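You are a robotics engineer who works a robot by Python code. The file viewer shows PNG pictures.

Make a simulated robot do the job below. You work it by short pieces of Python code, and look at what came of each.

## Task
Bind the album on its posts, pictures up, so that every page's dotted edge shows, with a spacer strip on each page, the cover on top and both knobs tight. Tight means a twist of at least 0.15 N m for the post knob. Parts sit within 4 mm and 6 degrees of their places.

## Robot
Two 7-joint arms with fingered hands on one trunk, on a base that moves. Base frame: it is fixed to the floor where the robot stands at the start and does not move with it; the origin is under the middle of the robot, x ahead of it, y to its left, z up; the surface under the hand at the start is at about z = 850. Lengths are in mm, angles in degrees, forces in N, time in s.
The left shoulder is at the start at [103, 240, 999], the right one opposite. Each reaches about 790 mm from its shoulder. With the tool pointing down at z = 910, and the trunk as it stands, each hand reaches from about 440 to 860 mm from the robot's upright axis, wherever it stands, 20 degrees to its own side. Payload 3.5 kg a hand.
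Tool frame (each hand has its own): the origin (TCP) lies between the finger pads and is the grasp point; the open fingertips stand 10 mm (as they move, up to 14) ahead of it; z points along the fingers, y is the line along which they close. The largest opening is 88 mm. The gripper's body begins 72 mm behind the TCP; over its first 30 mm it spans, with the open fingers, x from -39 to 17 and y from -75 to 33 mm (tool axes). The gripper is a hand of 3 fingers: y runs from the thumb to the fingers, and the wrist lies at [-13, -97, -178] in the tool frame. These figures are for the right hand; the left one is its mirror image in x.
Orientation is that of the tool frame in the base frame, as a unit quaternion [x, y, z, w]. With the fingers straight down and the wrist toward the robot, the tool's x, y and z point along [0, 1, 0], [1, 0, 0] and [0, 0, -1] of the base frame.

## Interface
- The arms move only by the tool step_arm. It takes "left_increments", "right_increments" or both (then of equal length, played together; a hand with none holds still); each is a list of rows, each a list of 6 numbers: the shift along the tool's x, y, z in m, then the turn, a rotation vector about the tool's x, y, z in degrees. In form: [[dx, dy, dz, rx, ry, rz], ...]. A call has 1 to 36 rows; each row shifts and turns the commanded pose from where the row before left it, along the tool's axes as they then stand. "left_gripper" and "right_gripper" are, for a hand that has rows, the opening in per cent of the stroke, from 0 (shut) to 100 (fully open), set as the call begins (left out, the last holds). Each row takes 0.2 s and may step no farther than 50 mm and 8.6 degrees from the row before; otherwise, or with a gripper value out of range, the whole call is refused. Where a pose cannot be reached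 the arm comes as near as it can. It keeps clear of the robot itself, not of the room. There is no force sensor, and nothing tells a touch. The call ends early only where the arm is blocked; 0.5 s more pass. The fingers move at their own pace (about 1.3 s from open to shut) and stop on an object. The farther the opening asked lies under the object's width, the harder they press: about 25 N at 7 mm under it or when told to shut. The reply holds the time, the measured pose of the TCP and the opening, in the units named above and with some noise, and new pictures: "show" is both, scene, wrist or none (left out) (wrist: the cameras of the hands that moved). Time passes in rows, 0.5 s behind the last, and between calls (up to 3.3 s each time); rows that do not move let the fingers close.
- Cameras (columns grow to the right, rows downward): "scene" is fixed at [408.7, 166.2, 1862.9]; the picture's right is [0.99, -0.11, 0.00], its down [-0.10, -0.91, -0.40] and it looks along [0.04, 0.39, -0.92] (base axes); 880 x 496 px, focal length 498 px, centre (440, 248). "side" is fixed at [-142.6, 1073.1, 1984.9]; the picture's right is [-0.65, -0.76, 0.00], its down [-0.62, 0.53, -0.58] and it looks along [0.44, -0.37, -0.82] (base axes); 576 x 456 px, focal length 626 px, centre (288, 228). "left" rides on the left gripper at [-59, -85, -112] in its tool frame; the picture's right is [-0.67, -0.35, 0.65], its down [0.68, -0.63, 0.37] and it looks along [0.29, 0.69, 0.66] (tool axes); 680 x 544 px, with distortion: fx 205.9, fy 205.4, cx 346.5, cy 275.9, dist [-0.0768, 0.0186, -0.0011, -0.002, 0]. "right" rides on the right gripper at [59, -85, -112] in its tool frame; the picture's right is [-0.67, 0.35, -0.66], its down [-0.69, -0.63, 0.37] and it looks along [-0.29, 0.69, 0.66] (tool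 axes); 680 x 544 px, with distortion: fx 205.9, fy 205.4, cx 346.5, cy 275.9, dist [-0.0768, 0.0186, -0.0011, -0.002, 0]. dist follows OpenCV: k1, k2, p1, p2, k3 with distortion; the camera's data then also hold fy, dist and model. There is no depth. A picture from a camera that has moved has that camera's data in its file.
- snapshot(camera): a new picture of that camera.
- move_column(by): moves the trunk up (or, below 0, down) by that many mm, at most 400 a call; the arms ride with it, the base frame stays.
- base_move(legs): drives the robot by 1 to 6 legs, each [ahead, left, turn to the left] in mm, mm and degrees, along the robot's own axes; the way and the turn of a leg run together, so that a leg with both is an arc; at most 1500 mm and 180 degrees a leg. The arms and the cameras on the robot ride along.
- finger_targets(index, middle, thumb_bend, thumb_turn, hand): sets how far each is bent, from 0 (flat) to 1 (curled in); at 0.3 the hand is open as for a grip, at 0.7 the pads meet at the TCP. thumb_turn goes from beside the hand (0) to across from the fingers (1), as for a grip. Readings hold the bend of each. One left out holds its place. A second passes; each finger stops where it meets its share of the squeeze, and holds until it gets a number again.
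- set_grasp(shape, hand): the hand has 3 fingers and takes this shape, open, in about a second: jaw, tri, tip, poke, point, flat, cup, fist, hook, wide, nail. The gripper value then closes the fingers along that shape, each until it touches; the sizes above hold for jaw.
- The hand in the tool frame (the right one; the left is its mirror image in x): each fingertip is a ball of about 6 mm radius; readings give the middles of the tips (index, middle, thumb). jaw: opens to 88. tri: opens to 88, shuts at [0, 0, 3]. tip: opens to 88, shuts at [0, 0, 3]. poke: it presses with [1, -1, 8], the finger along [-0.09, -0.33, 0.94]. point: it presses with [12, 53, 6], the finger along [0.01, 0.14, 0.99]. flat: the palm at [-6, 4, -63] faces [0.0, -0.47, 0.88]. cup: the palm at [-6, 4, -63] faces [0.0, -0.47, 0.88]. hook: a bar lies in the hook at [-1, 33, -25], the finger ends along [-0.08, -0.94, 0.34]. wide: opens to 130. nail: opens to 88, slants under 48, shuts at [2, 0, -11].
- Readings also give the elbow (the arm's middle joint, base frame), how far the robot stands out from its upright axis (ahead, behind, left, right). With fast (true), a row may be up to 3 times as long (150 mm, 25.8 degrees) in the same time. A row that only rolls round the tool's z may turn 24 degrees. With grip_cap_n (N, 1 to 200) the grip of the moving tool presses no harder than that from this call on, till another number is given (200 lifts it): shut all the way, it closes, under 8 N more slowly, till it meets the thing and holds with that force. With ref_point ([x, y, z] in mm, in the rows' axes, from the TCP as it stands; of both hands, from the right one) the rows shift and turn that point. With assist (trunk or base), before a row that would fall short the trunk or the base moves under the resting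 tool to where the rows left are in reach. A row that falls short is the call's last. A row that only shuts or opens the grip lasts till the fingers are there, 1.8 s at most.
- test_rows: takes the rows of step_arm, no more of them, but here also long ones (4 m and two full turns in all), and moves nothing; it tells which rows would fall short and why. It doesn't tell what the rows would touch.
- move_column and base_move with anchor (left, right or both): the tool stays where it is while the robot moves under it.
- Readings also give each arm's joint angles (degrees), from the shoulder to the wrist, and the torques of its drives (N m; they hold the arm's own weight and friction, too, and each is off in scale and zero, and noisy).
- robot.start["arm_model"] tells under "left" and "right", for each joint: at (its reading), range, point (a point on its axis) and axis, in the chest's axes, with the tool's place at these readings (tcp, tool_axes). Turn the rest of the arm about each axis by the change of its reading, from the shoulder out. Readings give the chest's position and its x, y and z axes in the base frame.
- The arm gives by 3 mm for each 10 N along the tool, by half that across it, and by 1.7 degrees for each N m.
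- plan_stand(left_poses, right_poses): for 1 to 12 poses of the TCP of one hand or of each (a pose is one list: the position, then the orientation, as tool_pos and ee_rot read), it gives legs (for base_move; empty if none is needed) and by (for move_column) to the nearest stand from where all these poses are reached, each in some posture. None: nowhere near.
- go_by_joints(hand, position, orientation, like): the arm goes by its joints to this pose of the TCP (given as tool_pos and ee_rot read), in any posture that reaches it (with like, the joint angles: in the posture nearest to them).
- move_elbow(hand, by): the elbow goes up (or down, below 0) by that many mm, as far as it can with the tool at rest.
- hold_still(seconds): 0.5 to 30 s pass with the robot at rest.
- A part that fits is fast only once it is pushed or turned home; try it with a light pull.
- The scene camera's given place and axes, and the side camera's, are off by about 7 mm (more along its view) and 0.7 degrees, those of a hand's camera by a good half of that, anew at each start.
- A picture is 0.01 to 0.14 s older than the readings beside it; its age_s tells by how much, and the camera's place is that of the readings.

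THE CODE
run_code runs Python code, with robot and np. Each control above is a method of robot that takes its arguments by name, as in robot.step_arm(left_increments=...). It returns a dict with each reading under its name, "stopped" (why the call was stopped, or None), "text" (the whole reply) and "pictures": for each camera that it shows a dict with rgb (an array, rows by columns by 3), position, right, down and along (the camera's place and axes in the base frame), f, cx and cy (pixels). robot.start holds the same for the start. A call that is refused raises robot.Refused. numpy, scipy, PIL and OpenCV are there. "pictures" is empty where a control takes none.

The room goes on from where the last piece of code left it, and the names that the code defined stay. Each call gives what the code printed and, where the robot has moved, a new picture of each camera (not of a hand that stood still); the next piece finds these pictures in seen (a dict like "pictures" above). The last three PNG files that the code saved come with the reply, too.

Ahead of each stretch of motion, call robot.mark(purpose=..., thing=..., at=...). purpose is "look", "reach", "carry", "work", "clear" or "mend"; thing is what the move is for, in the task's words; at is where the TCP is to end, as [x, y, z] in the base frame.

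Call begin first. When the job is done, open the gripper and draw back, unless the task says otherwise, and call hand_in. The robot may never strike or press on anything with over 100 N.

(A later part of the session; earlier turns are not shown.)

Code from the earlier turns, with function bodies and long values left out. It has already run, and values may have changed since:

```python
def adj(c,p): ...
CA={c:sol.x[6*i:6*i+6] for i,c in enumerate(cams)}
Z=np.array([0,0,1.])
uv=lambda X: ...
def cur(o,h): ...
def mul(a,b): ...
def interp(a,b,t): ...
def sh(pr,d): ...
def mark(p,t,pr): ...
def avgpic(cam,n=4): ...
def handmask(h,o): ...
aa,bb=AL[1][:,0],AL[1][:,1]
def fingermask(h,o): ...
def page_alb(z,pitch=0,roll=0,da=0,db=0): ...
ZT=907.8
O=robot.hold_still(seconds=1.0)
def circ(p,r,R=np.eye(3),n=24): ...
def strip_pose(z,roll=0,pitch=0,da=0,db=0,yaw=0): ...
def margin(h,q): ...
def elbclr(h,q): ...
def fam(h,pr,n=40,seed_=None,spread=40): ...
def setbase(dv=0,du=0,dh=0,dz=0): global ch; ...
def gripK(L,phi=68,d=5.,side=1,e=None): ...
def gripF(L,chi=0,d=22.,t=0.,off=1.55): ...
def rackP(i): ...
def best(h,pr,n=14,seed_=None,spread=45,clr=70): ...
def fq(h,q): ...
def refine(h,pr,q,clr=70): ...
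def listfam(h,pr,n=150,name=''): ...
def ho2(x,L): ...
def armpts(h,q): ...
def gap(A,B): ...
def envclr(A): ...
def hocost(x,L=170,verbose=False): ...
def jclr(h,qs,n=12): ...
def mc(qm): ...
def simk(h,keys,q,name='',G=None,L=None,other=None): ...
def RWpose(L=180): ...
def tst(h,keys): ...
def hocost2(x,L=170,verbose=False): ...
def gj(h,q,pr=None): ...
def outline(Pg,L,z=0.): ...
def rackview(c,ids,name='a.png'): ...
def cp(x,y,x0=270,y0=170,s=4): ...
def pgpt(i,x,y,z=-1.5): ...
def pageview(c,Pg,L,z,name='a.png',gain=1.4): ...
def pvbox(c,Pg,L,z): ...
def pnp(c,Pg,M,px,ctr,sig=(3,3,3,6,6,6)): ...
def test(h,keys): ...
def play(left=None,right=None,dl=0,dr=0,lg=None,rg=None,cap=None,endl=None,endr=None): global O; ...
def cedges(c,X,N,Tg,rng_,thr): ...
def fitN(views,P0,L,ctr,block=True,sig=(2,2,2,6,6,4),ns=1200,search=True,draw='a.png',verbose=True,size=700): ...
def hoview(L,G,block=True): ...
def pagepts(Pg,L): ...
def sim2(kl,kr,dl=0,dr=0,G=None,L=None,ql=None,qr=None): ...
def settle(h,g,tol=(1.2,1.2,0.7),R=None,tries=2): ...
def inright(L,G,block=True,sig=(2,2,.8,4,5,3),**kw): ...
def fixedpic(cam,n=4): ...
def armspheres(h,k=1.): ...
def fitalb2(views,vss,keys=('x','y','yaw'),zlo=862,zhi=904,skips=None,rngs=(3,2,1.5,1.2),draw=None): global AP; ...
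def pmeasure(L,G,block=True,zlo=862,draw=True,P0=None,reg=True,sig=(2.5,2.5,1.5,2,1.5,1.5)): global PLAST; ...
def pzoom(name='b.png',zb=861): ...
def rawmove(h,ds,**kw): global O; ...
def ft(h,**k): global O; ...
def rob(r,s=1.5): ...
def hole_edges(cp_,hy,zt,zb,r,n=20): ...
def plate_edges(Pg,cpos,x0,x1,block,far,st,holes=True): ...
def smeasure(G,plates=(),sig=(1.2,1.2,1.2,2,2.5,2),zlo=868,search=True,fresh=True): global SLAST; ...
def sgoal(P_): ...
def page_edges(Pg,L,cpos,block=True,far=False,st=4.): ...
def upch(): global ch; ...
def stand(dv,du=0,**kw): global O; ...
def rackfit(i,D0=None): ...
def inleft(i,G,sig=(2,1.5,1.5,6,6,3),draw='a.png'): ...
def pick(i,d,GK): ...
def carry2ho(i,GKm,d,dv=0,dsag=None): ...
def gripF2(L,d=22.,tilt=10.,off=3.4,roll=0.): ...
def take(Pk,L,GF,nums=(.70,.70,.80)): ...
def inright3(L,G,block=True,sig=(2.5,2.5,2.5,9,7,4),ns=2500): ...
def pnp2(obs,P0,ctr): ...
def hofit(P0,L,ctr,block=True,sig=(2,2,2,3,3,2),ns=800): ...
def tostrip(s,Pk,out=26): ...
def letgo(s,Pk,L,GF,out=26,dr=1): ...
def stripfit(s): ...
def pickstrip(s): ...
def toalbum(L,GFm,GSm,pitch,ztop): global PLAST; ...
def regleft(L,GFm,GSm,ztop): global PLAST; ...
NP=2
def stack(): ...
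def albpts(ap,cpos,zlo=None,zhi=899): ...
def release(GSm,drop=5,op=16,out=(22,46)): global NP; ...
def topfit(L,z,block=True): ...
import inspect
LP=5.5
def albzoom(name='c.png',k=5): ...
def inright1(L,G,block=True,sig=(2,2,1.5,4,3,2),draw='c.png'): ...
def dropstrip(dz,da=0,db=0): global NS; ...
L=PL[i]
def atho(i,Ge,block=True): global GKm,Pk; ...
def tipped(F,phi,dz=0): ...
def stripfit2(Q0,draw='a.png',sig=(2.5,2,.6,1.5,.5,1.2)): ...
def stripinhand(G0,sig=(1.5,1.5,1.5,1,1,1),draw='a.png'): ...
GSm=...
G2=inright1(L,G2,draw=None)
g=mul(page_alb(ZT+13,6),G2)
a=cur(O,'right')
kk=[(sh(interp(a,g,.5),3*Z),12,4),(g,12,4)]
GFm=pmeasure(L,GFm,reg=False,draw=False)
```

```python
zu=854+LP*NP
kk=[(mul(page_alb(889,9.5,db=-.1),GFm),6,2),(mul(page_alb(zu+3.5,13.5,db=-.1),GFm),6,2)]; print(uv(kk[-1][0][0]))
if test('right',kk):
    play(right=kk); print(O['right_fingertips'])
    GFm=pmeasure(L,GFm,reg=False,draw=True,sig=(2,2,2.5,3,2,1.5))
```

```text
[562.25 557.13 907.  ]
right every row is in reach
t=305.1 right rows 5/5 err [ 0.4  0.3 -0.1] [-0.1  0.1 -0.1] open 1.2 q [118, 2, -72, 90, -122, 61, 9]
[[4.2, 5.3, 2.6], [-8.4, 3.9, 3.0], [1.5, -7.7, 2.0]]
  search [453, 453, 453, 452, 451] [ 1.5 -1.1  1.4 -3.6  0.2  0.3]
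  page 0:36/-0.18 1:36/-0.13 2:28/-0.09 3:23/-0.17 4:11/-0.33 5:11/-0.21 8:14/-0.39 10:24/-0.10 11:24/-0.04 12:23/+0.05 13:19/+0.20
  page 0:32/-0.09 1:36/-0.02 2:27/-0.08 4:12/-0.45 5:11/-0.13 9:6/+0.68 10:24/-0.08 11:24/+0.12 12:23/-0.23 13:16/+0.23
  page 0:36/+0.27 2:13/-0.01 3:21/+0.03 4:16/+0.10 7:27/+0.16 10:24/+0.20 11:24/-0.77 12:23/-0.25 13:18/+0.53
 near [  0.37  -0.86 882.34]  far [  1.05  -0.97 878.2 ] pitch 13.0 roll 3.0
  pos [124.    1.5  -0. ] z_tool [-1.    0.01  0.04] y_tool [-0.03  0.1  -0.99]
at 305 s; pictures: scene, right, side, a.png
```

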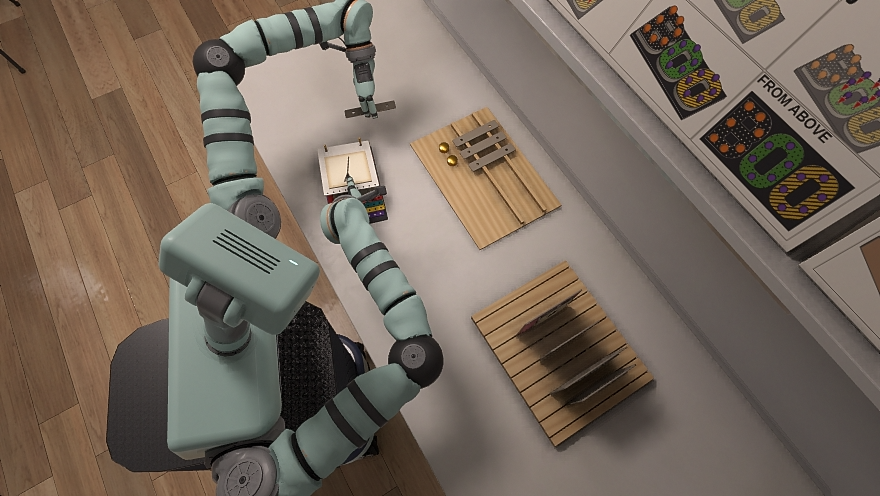

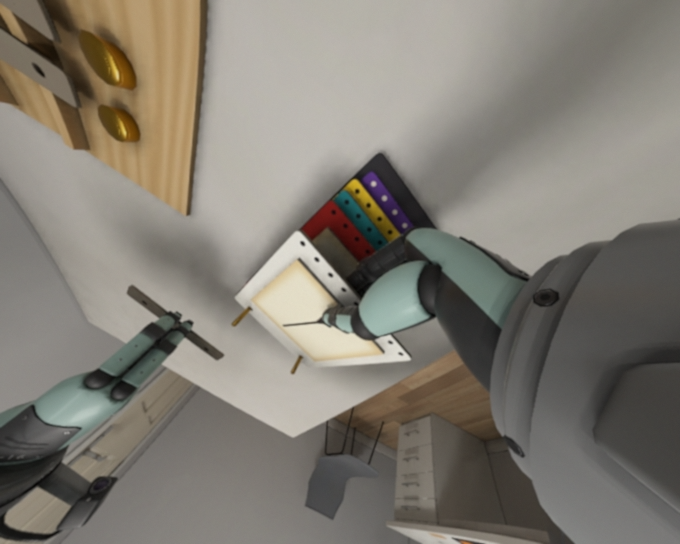

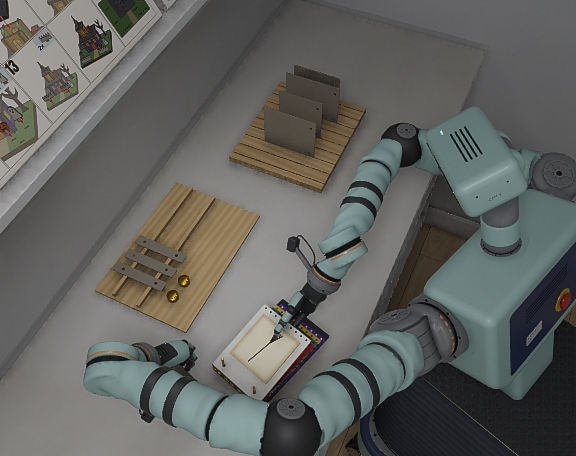

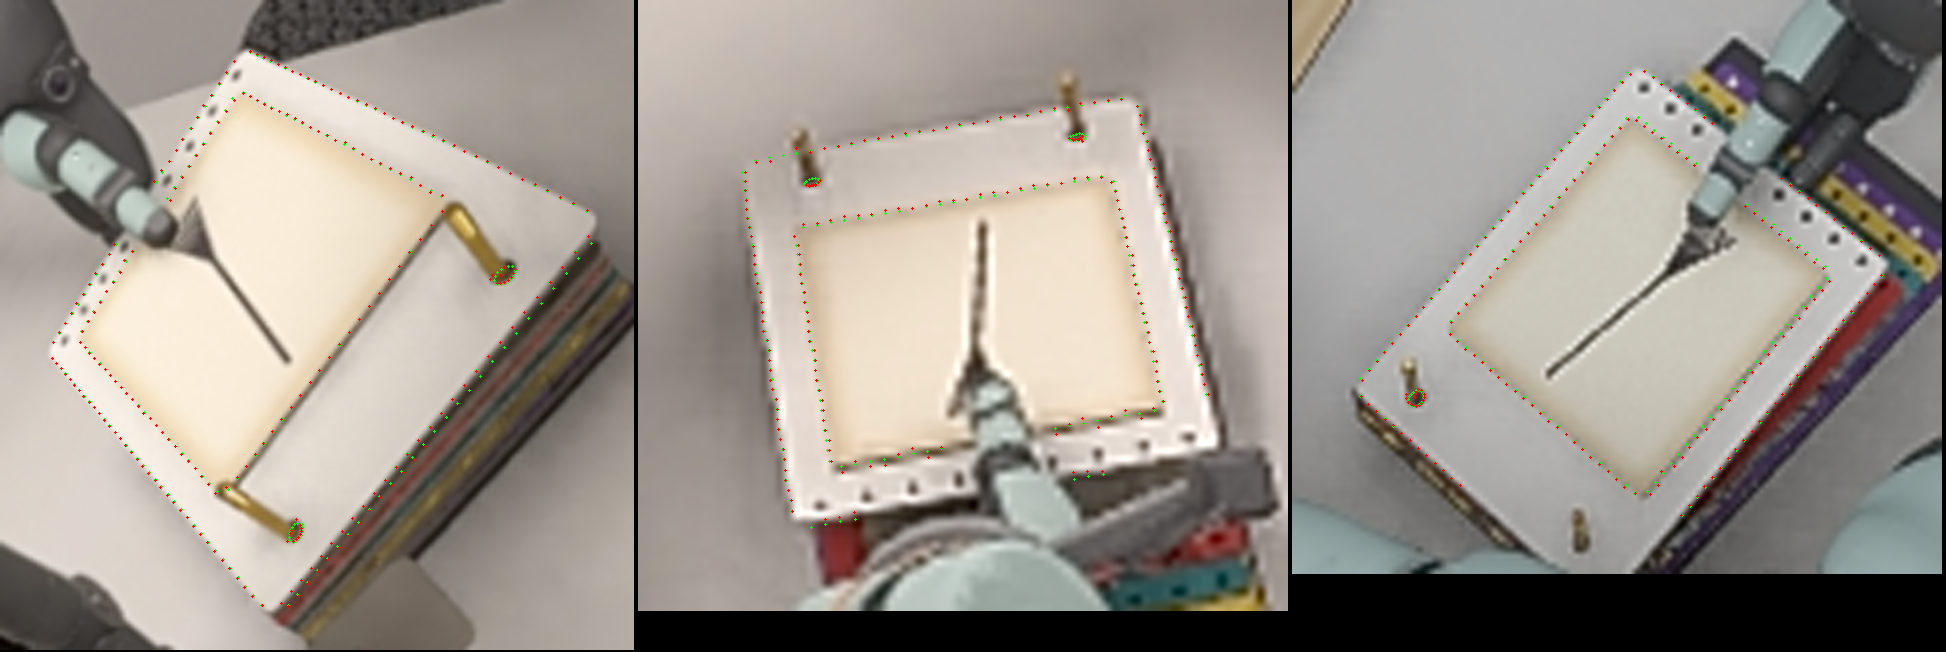

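```python
release(GSm,out=(24,50))
GSm=smeasure(GSm,zlo=885); topfit(L,854+LP*(NP-1))
```

```text
right every row is in reach
t=306.6 None [562.35 557.14 909.  ] open 12.3 [[4.9, 13.0, 4.2], [-9.2, 10.7, 3.2], [-0.2, -14.1, 2.7]] [0.63, 0.66, 0.64, 1.0]
t=310.5 left rows 6/15 err [-0.3 -0.9 -0.3] [ 0.2 -0.1 -0.1] open 19.2 q [67, 140, -68, 111, -48, 94, 41]
t=310.5 right rows 15/15 err [-1.3 -1.4 -1.8] [0.  0.2 0.1] open 13.6 q [84, 76, -38, 123, -66, 65, -84]
  alb 1:64/+0.01 3:17/+0.01 4:3/+0.60 5:2/+0.40 cam [-0.34  0.17 -0.24  0.05 -0.01  0.01]
  alb 1:19/-0.27 2:2/-0.01 3:20/-0.15 cam [ 0.05 -0.04  0.01  0.    0.    0.  ]
  alb 1:39/+0.07 2:1/+0.23 3:20/+0.11 cam [ 0.06  0.01 -0.01 -0.    0.   -0.  ]
  album shift [ 0.93 -1.19] yaw -0.1
  search [179, 179, 178, 178, 178] [ 0.6  0.4 -1.8  0.9  2.4 -1.3]
  page 1:9/-0.26 2:20/+0.06 3:30/+0.04 5:13/+0.25 7:9/-0.01 8:20/-0.10
  page 1:9/+0.38 2:30/+0.10 4:14/-0.10 5:16/-0.01 6:9/-0.08 9:32/+0.17
 near [ -0.51   1.72 911.06]  far [  1.33   1.68 913.  ] pitch -1.1 roll -1.4
  pos [11.7 -1.   2.4] z_tool [ 0.02  0.02 -1.  ] y_tool [ 1.   -0.    0.02]
 top page [[-1.0, -0.4, 875.5], [-1.0, -0.4, 875.1]] 0.2 0.3
at 310 s; pictures: scene, right, left, side, a.png, b.png, c.png
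```

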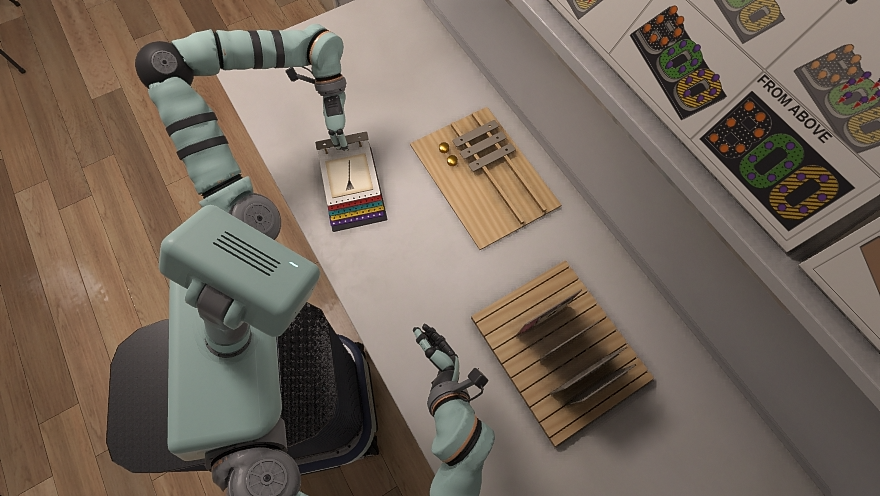

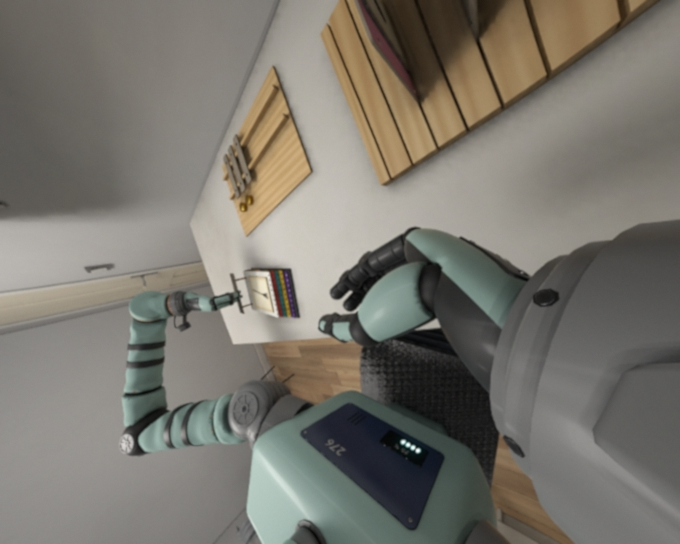

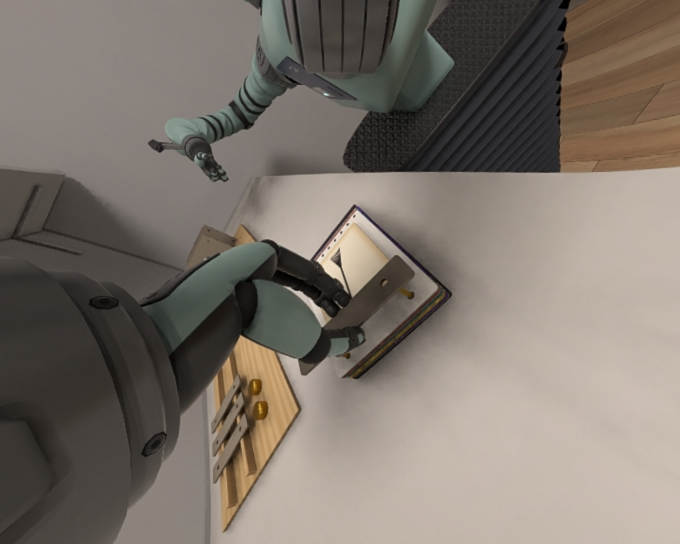

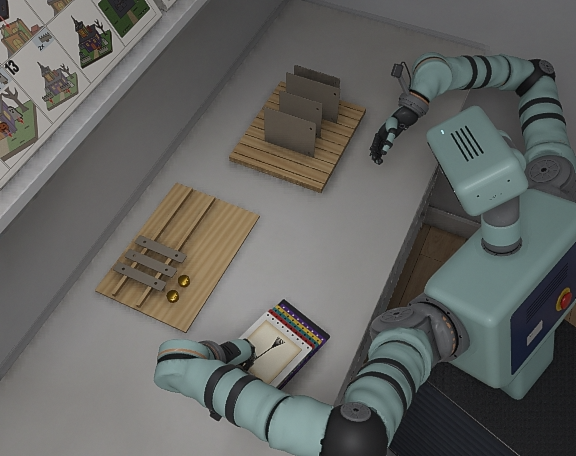

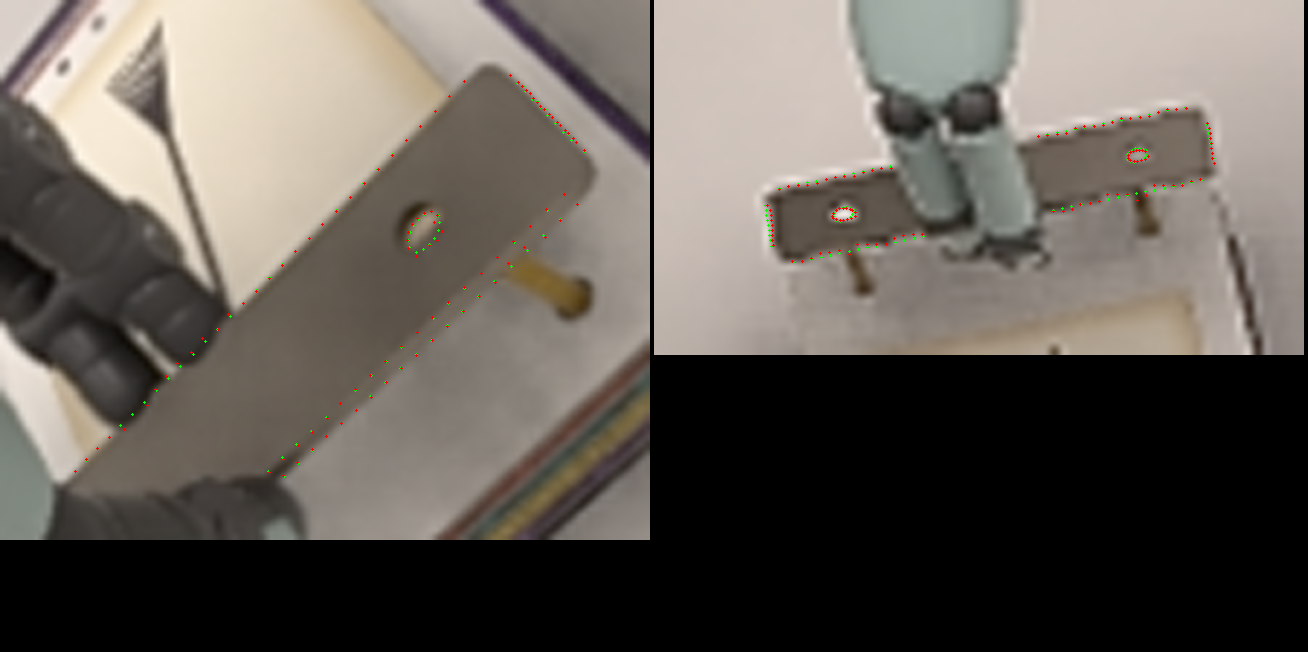

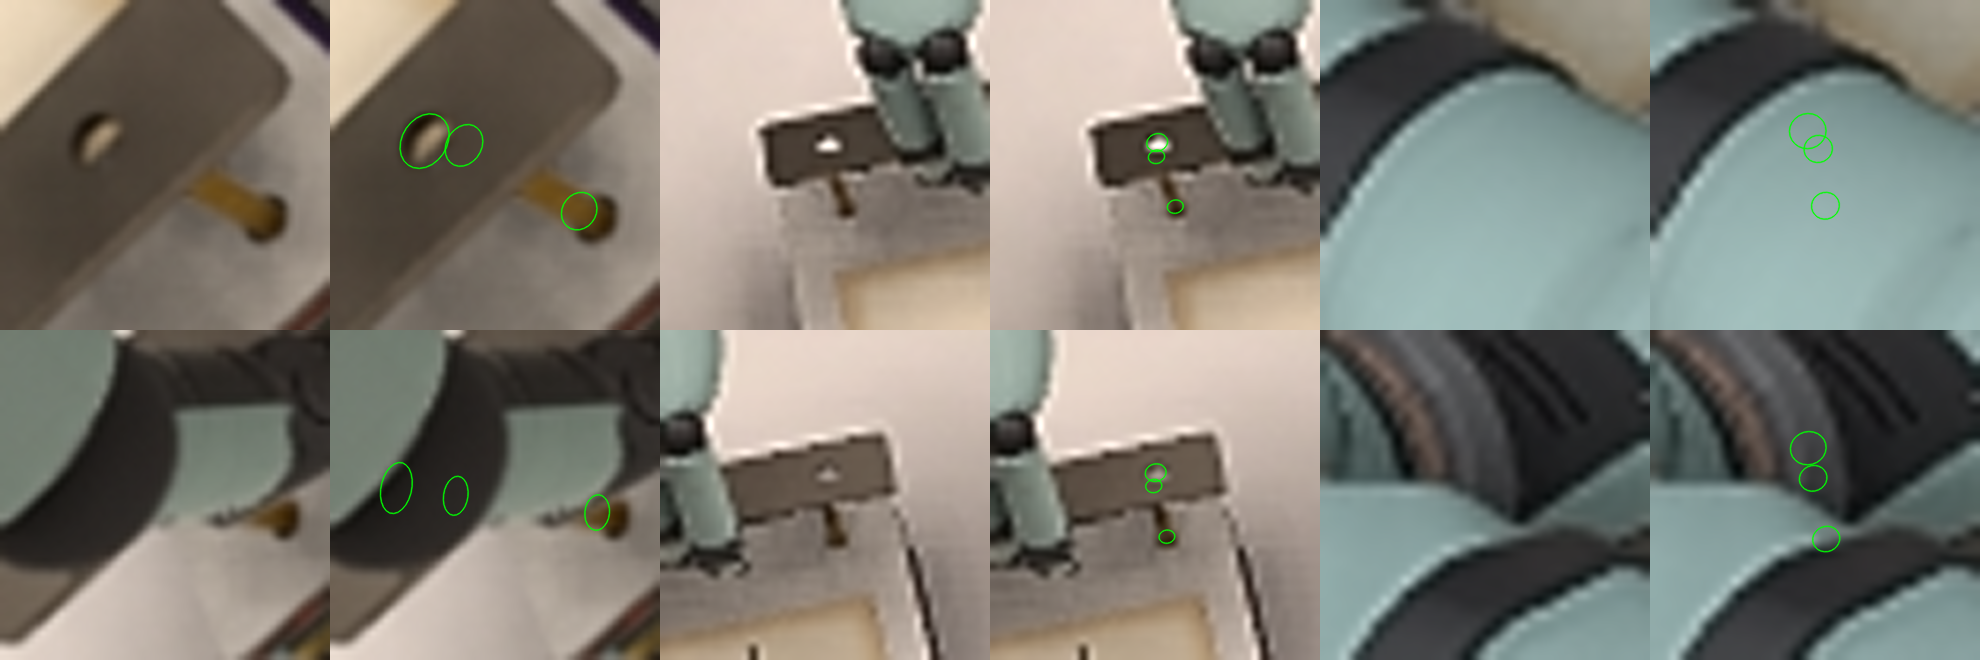

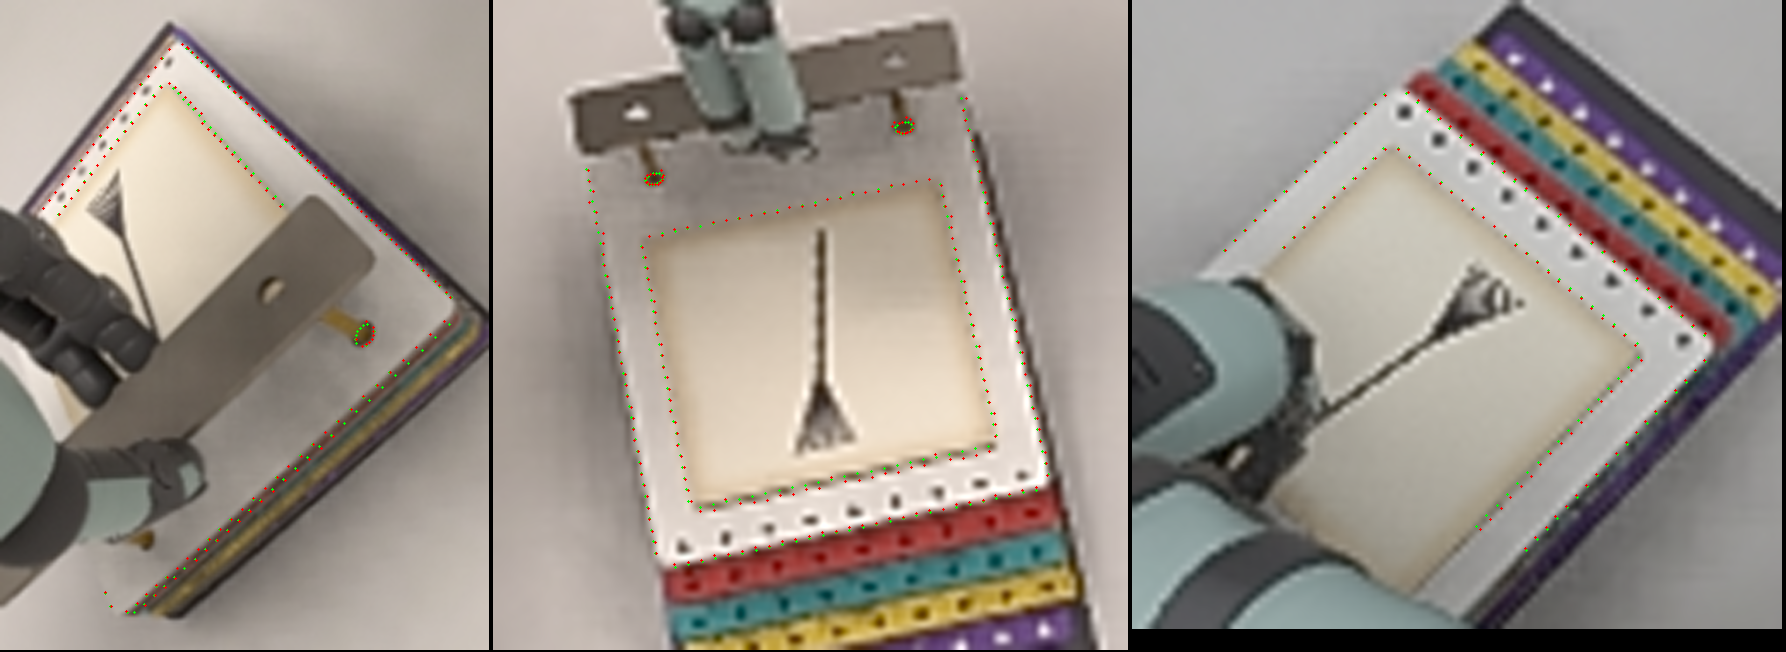

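```python
GSm=smeasure(GSm,zlo=882)
cL=adj(avgpic('left',4),CA['left']); plS=[(SLAST['Q'],-1,25,61)]; sF=armspheres('left')+armspheres('right')
vs=[(cL,handmask('left',O)+fingermask('left',O),plS)]+[(fixedpic(k),sF,plS) for k in('scene','side')]
_=fitalb2(vs,[(1.2,1.2,.5,.12,.12,.12)]+[(.1,.1,.1,.001,.001,.001)]*2,zlo=882,skips=[(),(4,5,6,7),(4,5,6,7)],draw='c.png')
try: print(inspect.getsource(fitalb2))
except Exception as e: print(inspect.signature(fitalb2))
```

```text
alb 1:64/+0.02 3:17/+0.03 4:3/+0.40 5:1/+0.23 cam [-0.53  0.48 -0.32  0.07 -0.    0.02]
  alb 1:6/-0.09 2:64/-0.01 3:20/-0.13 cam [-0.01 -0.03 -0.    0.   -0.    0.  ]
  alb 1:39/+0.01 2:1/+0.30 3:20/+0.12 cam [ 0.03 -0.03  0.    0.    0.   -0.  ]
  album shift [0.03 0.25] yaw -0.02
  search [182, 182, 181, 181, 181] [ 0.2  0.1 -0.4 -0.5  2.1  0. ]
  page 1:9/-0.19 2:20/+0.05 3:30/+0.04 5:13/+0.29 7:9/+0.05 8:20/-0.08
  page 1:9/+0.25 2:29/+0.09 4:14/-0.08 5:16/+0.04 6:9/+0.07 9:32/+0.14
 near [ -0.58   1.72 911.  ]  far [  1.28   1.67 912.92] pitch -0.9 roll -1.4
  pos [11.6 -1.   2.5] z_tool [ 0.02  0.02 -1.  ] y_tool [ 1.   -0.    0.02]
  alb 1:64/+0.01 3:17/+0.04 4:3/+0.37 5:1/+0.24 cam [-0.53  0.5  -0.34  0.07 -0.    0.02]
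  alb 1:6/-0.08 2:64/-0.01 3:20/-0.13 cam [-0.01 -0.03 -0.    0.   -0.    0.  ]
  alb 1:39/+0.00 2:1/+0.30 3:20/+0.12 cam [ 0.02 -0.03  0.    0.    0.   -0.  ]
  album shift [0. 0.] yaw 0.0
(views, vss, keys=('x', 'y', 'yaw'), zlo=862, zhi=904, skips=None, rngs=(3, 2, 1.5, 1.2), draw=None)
at 310 s; pictures: a.png, b.png, c.png
```

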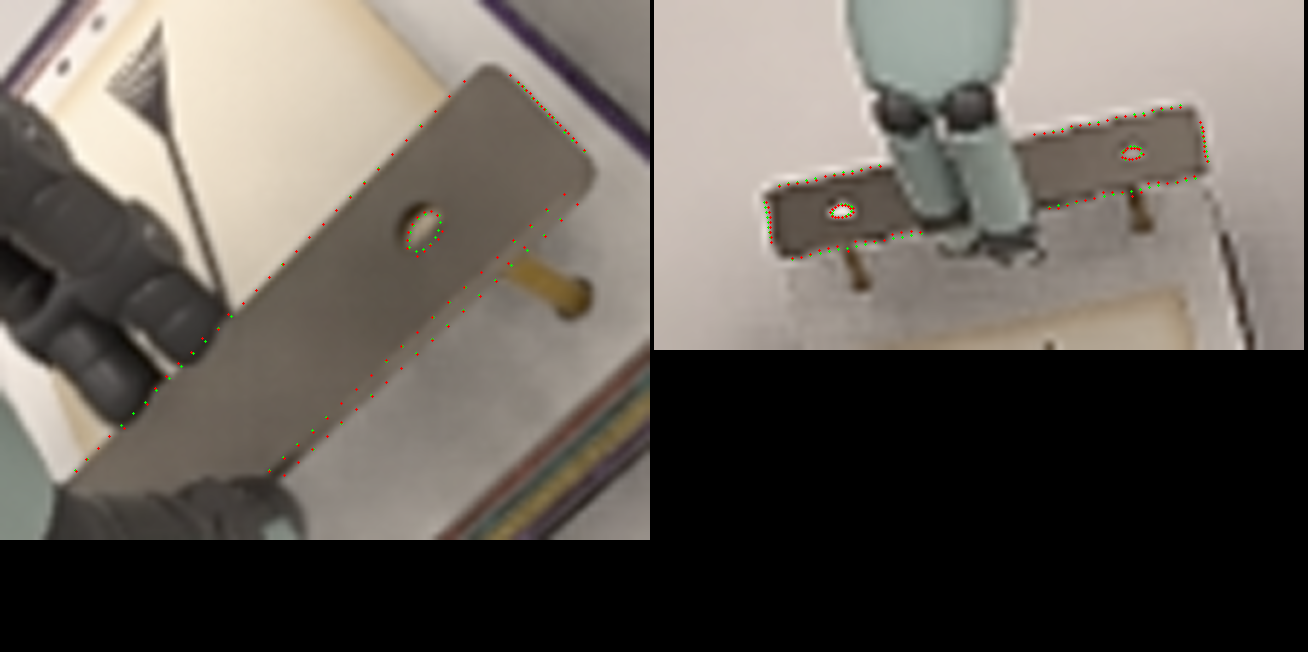

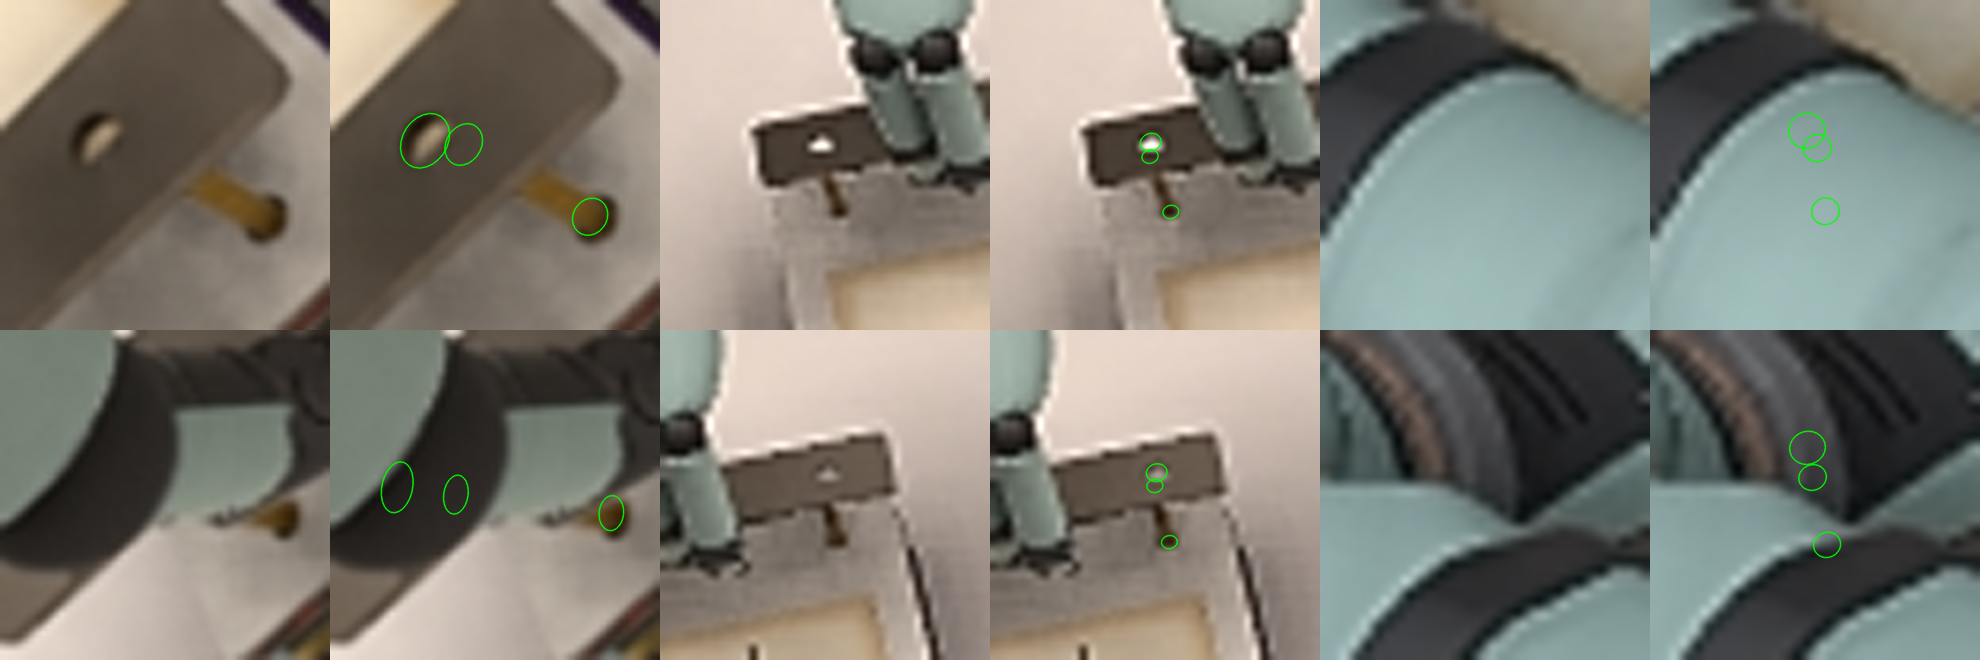

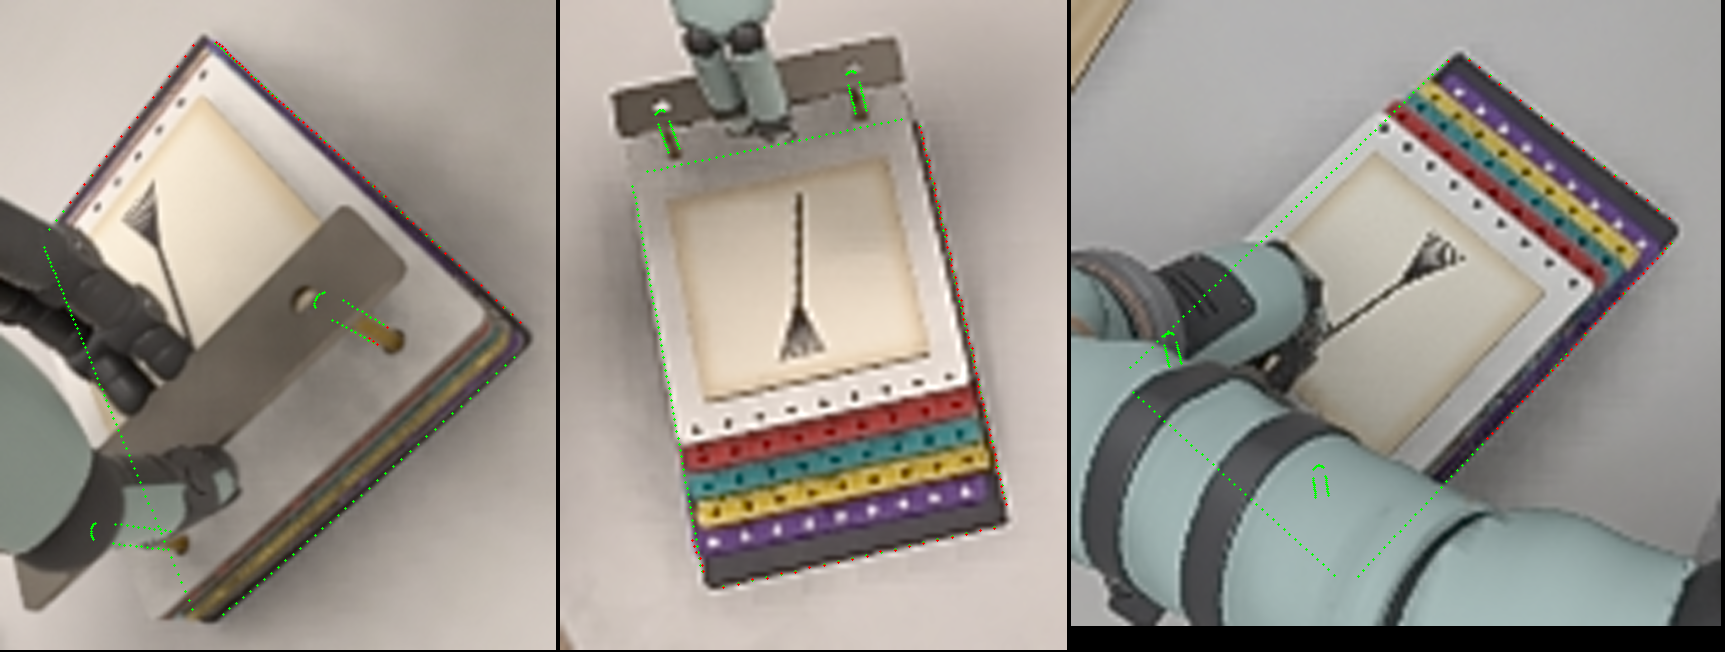

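```python
play(left=[(sgoal(strip_pose(ZT+2.3,pitch=-.5)),4,2)])
GSm=smeasure(GSm,zlo=882)
```

```text
t=311.4 left rows 3/3 err [-1.3 -0.5  1.4] [ 0.2 -0.1  0.2] open 18.7 q [66, 140, -68, 110, -48, 94, 42]
  alb 1:47/+0.01 3:17/+0.01 4:4/+0.27 5:3/+0.57 cam [-0.1   0.64 -0.08  0.01  0.01  0.04]
  alb 1:10/-0.34 2:64/-0.00 3:20/-0.14 cam [-0.   -0.03  0.    0.   -0.    0.  ]
  alb 1:39/+0.01 2:1/+0.24 3:20/+0.11 cam [ 0.03 -0.02  0.    0.    0.   -0.  ]
  album shift [-0.03  0.09] yaw -0.06
  search [167, 167, 166, 165, 158] [-0.7  1.4 -1.2 -1.3  1.8  0.1]
  page 0:1/+0.48 1:9/-0.23 2:20/+0.07 3:28/+0.00 5:13/+0.33 7:9/+0.02 8:21/-0.12
  page 0:9/-0.03 1:9/+0.21 2:30/+0.07 4:14/-0.11 5:16/-0.08 9:31/+0.05
 near [ -0.45  -0.04 910.62]  far [ -0.41  -0.05 909.93] pitch -0.5 roll 0.5
  pos [12.8 -2.2  3.2] z_tool [ 0.02  0.03 -1.  ] y_tool [ 1.   -0.01  0.01]
at 311 s; pictures: scene, side, a.png, b.png
```

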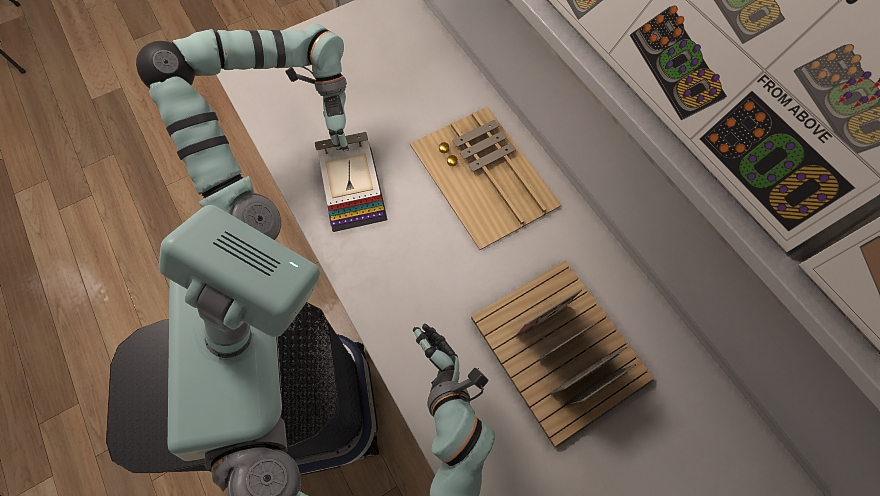

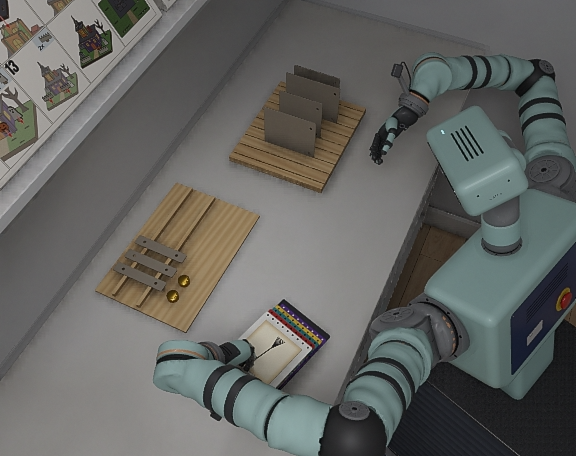

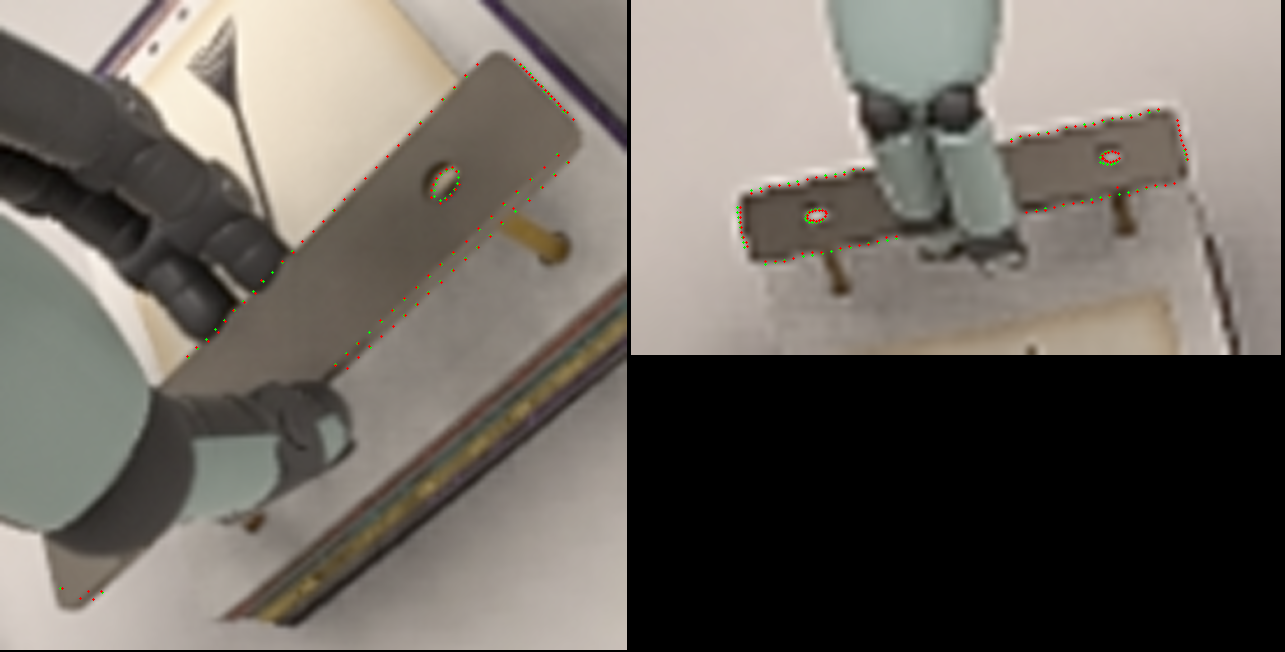

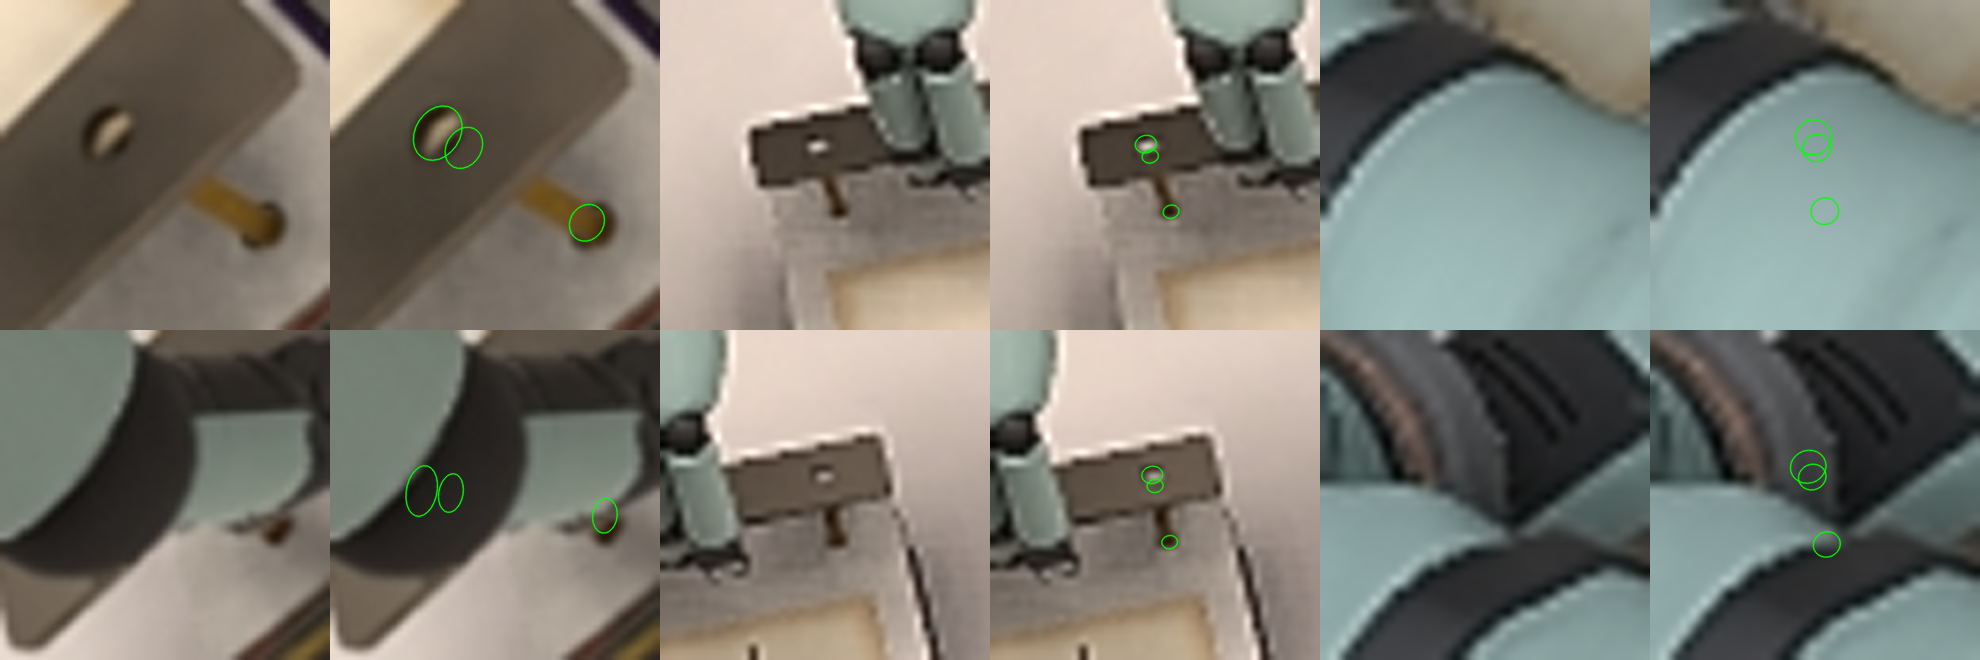

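```python
rawmove('left',[-1.5*Z+.35*aa,-2.5*Z,-3*Z,-4*Z])
_=smeasure(GSm,zlo=882)
```

```text
t=312.7 None moved [ -0.9   1.3 -12.5]
  alb 1:64/+0.05 3:17/-0.02 4:1/+0.32 8:9/+0.08 cam [-0.25  0.29 -0.27  0.01  0.12 -0.05]
  alb 1:6/-0.07 2:64/+0.02 3:20/-0.14 cam [-0.01 -0.03 -0.    0.   -0.    0.  ]
  alb 1:40/-0.00 2:1/+0.27 3:20/+0.13 cam [ 0.02 -0.03  0.    0.    0.   -0.  ]
  album shift [0.02 0.01] yaw 0.01
  search [136, 135, 135, 135, 134] [ 2.5 -0.2  0.7 -1.8  1.1 -0.4]
  page 1:9/-0.31 2:19/-0.05 3:30/-0.01 5:12/+0.07 7:9/+0.18 8:20/-0.01
  page 0:9/+0.13 1:9/+0.20 2:29/+0.05 4:13/-0.11 5:16/-0.20 9:32/-0.05
 near [  0.54   0.61 900.86]  far [  1.34   0.54 897.48] pitch -1.3 roll 2.4
  pos [10.4 -2.1  1.8] z_tool [ 0.03  0.06 -1.  ] y_tool [1.   0.   0.03]
at 314 s; pictures: scene, left, side, a.png, b.png
```

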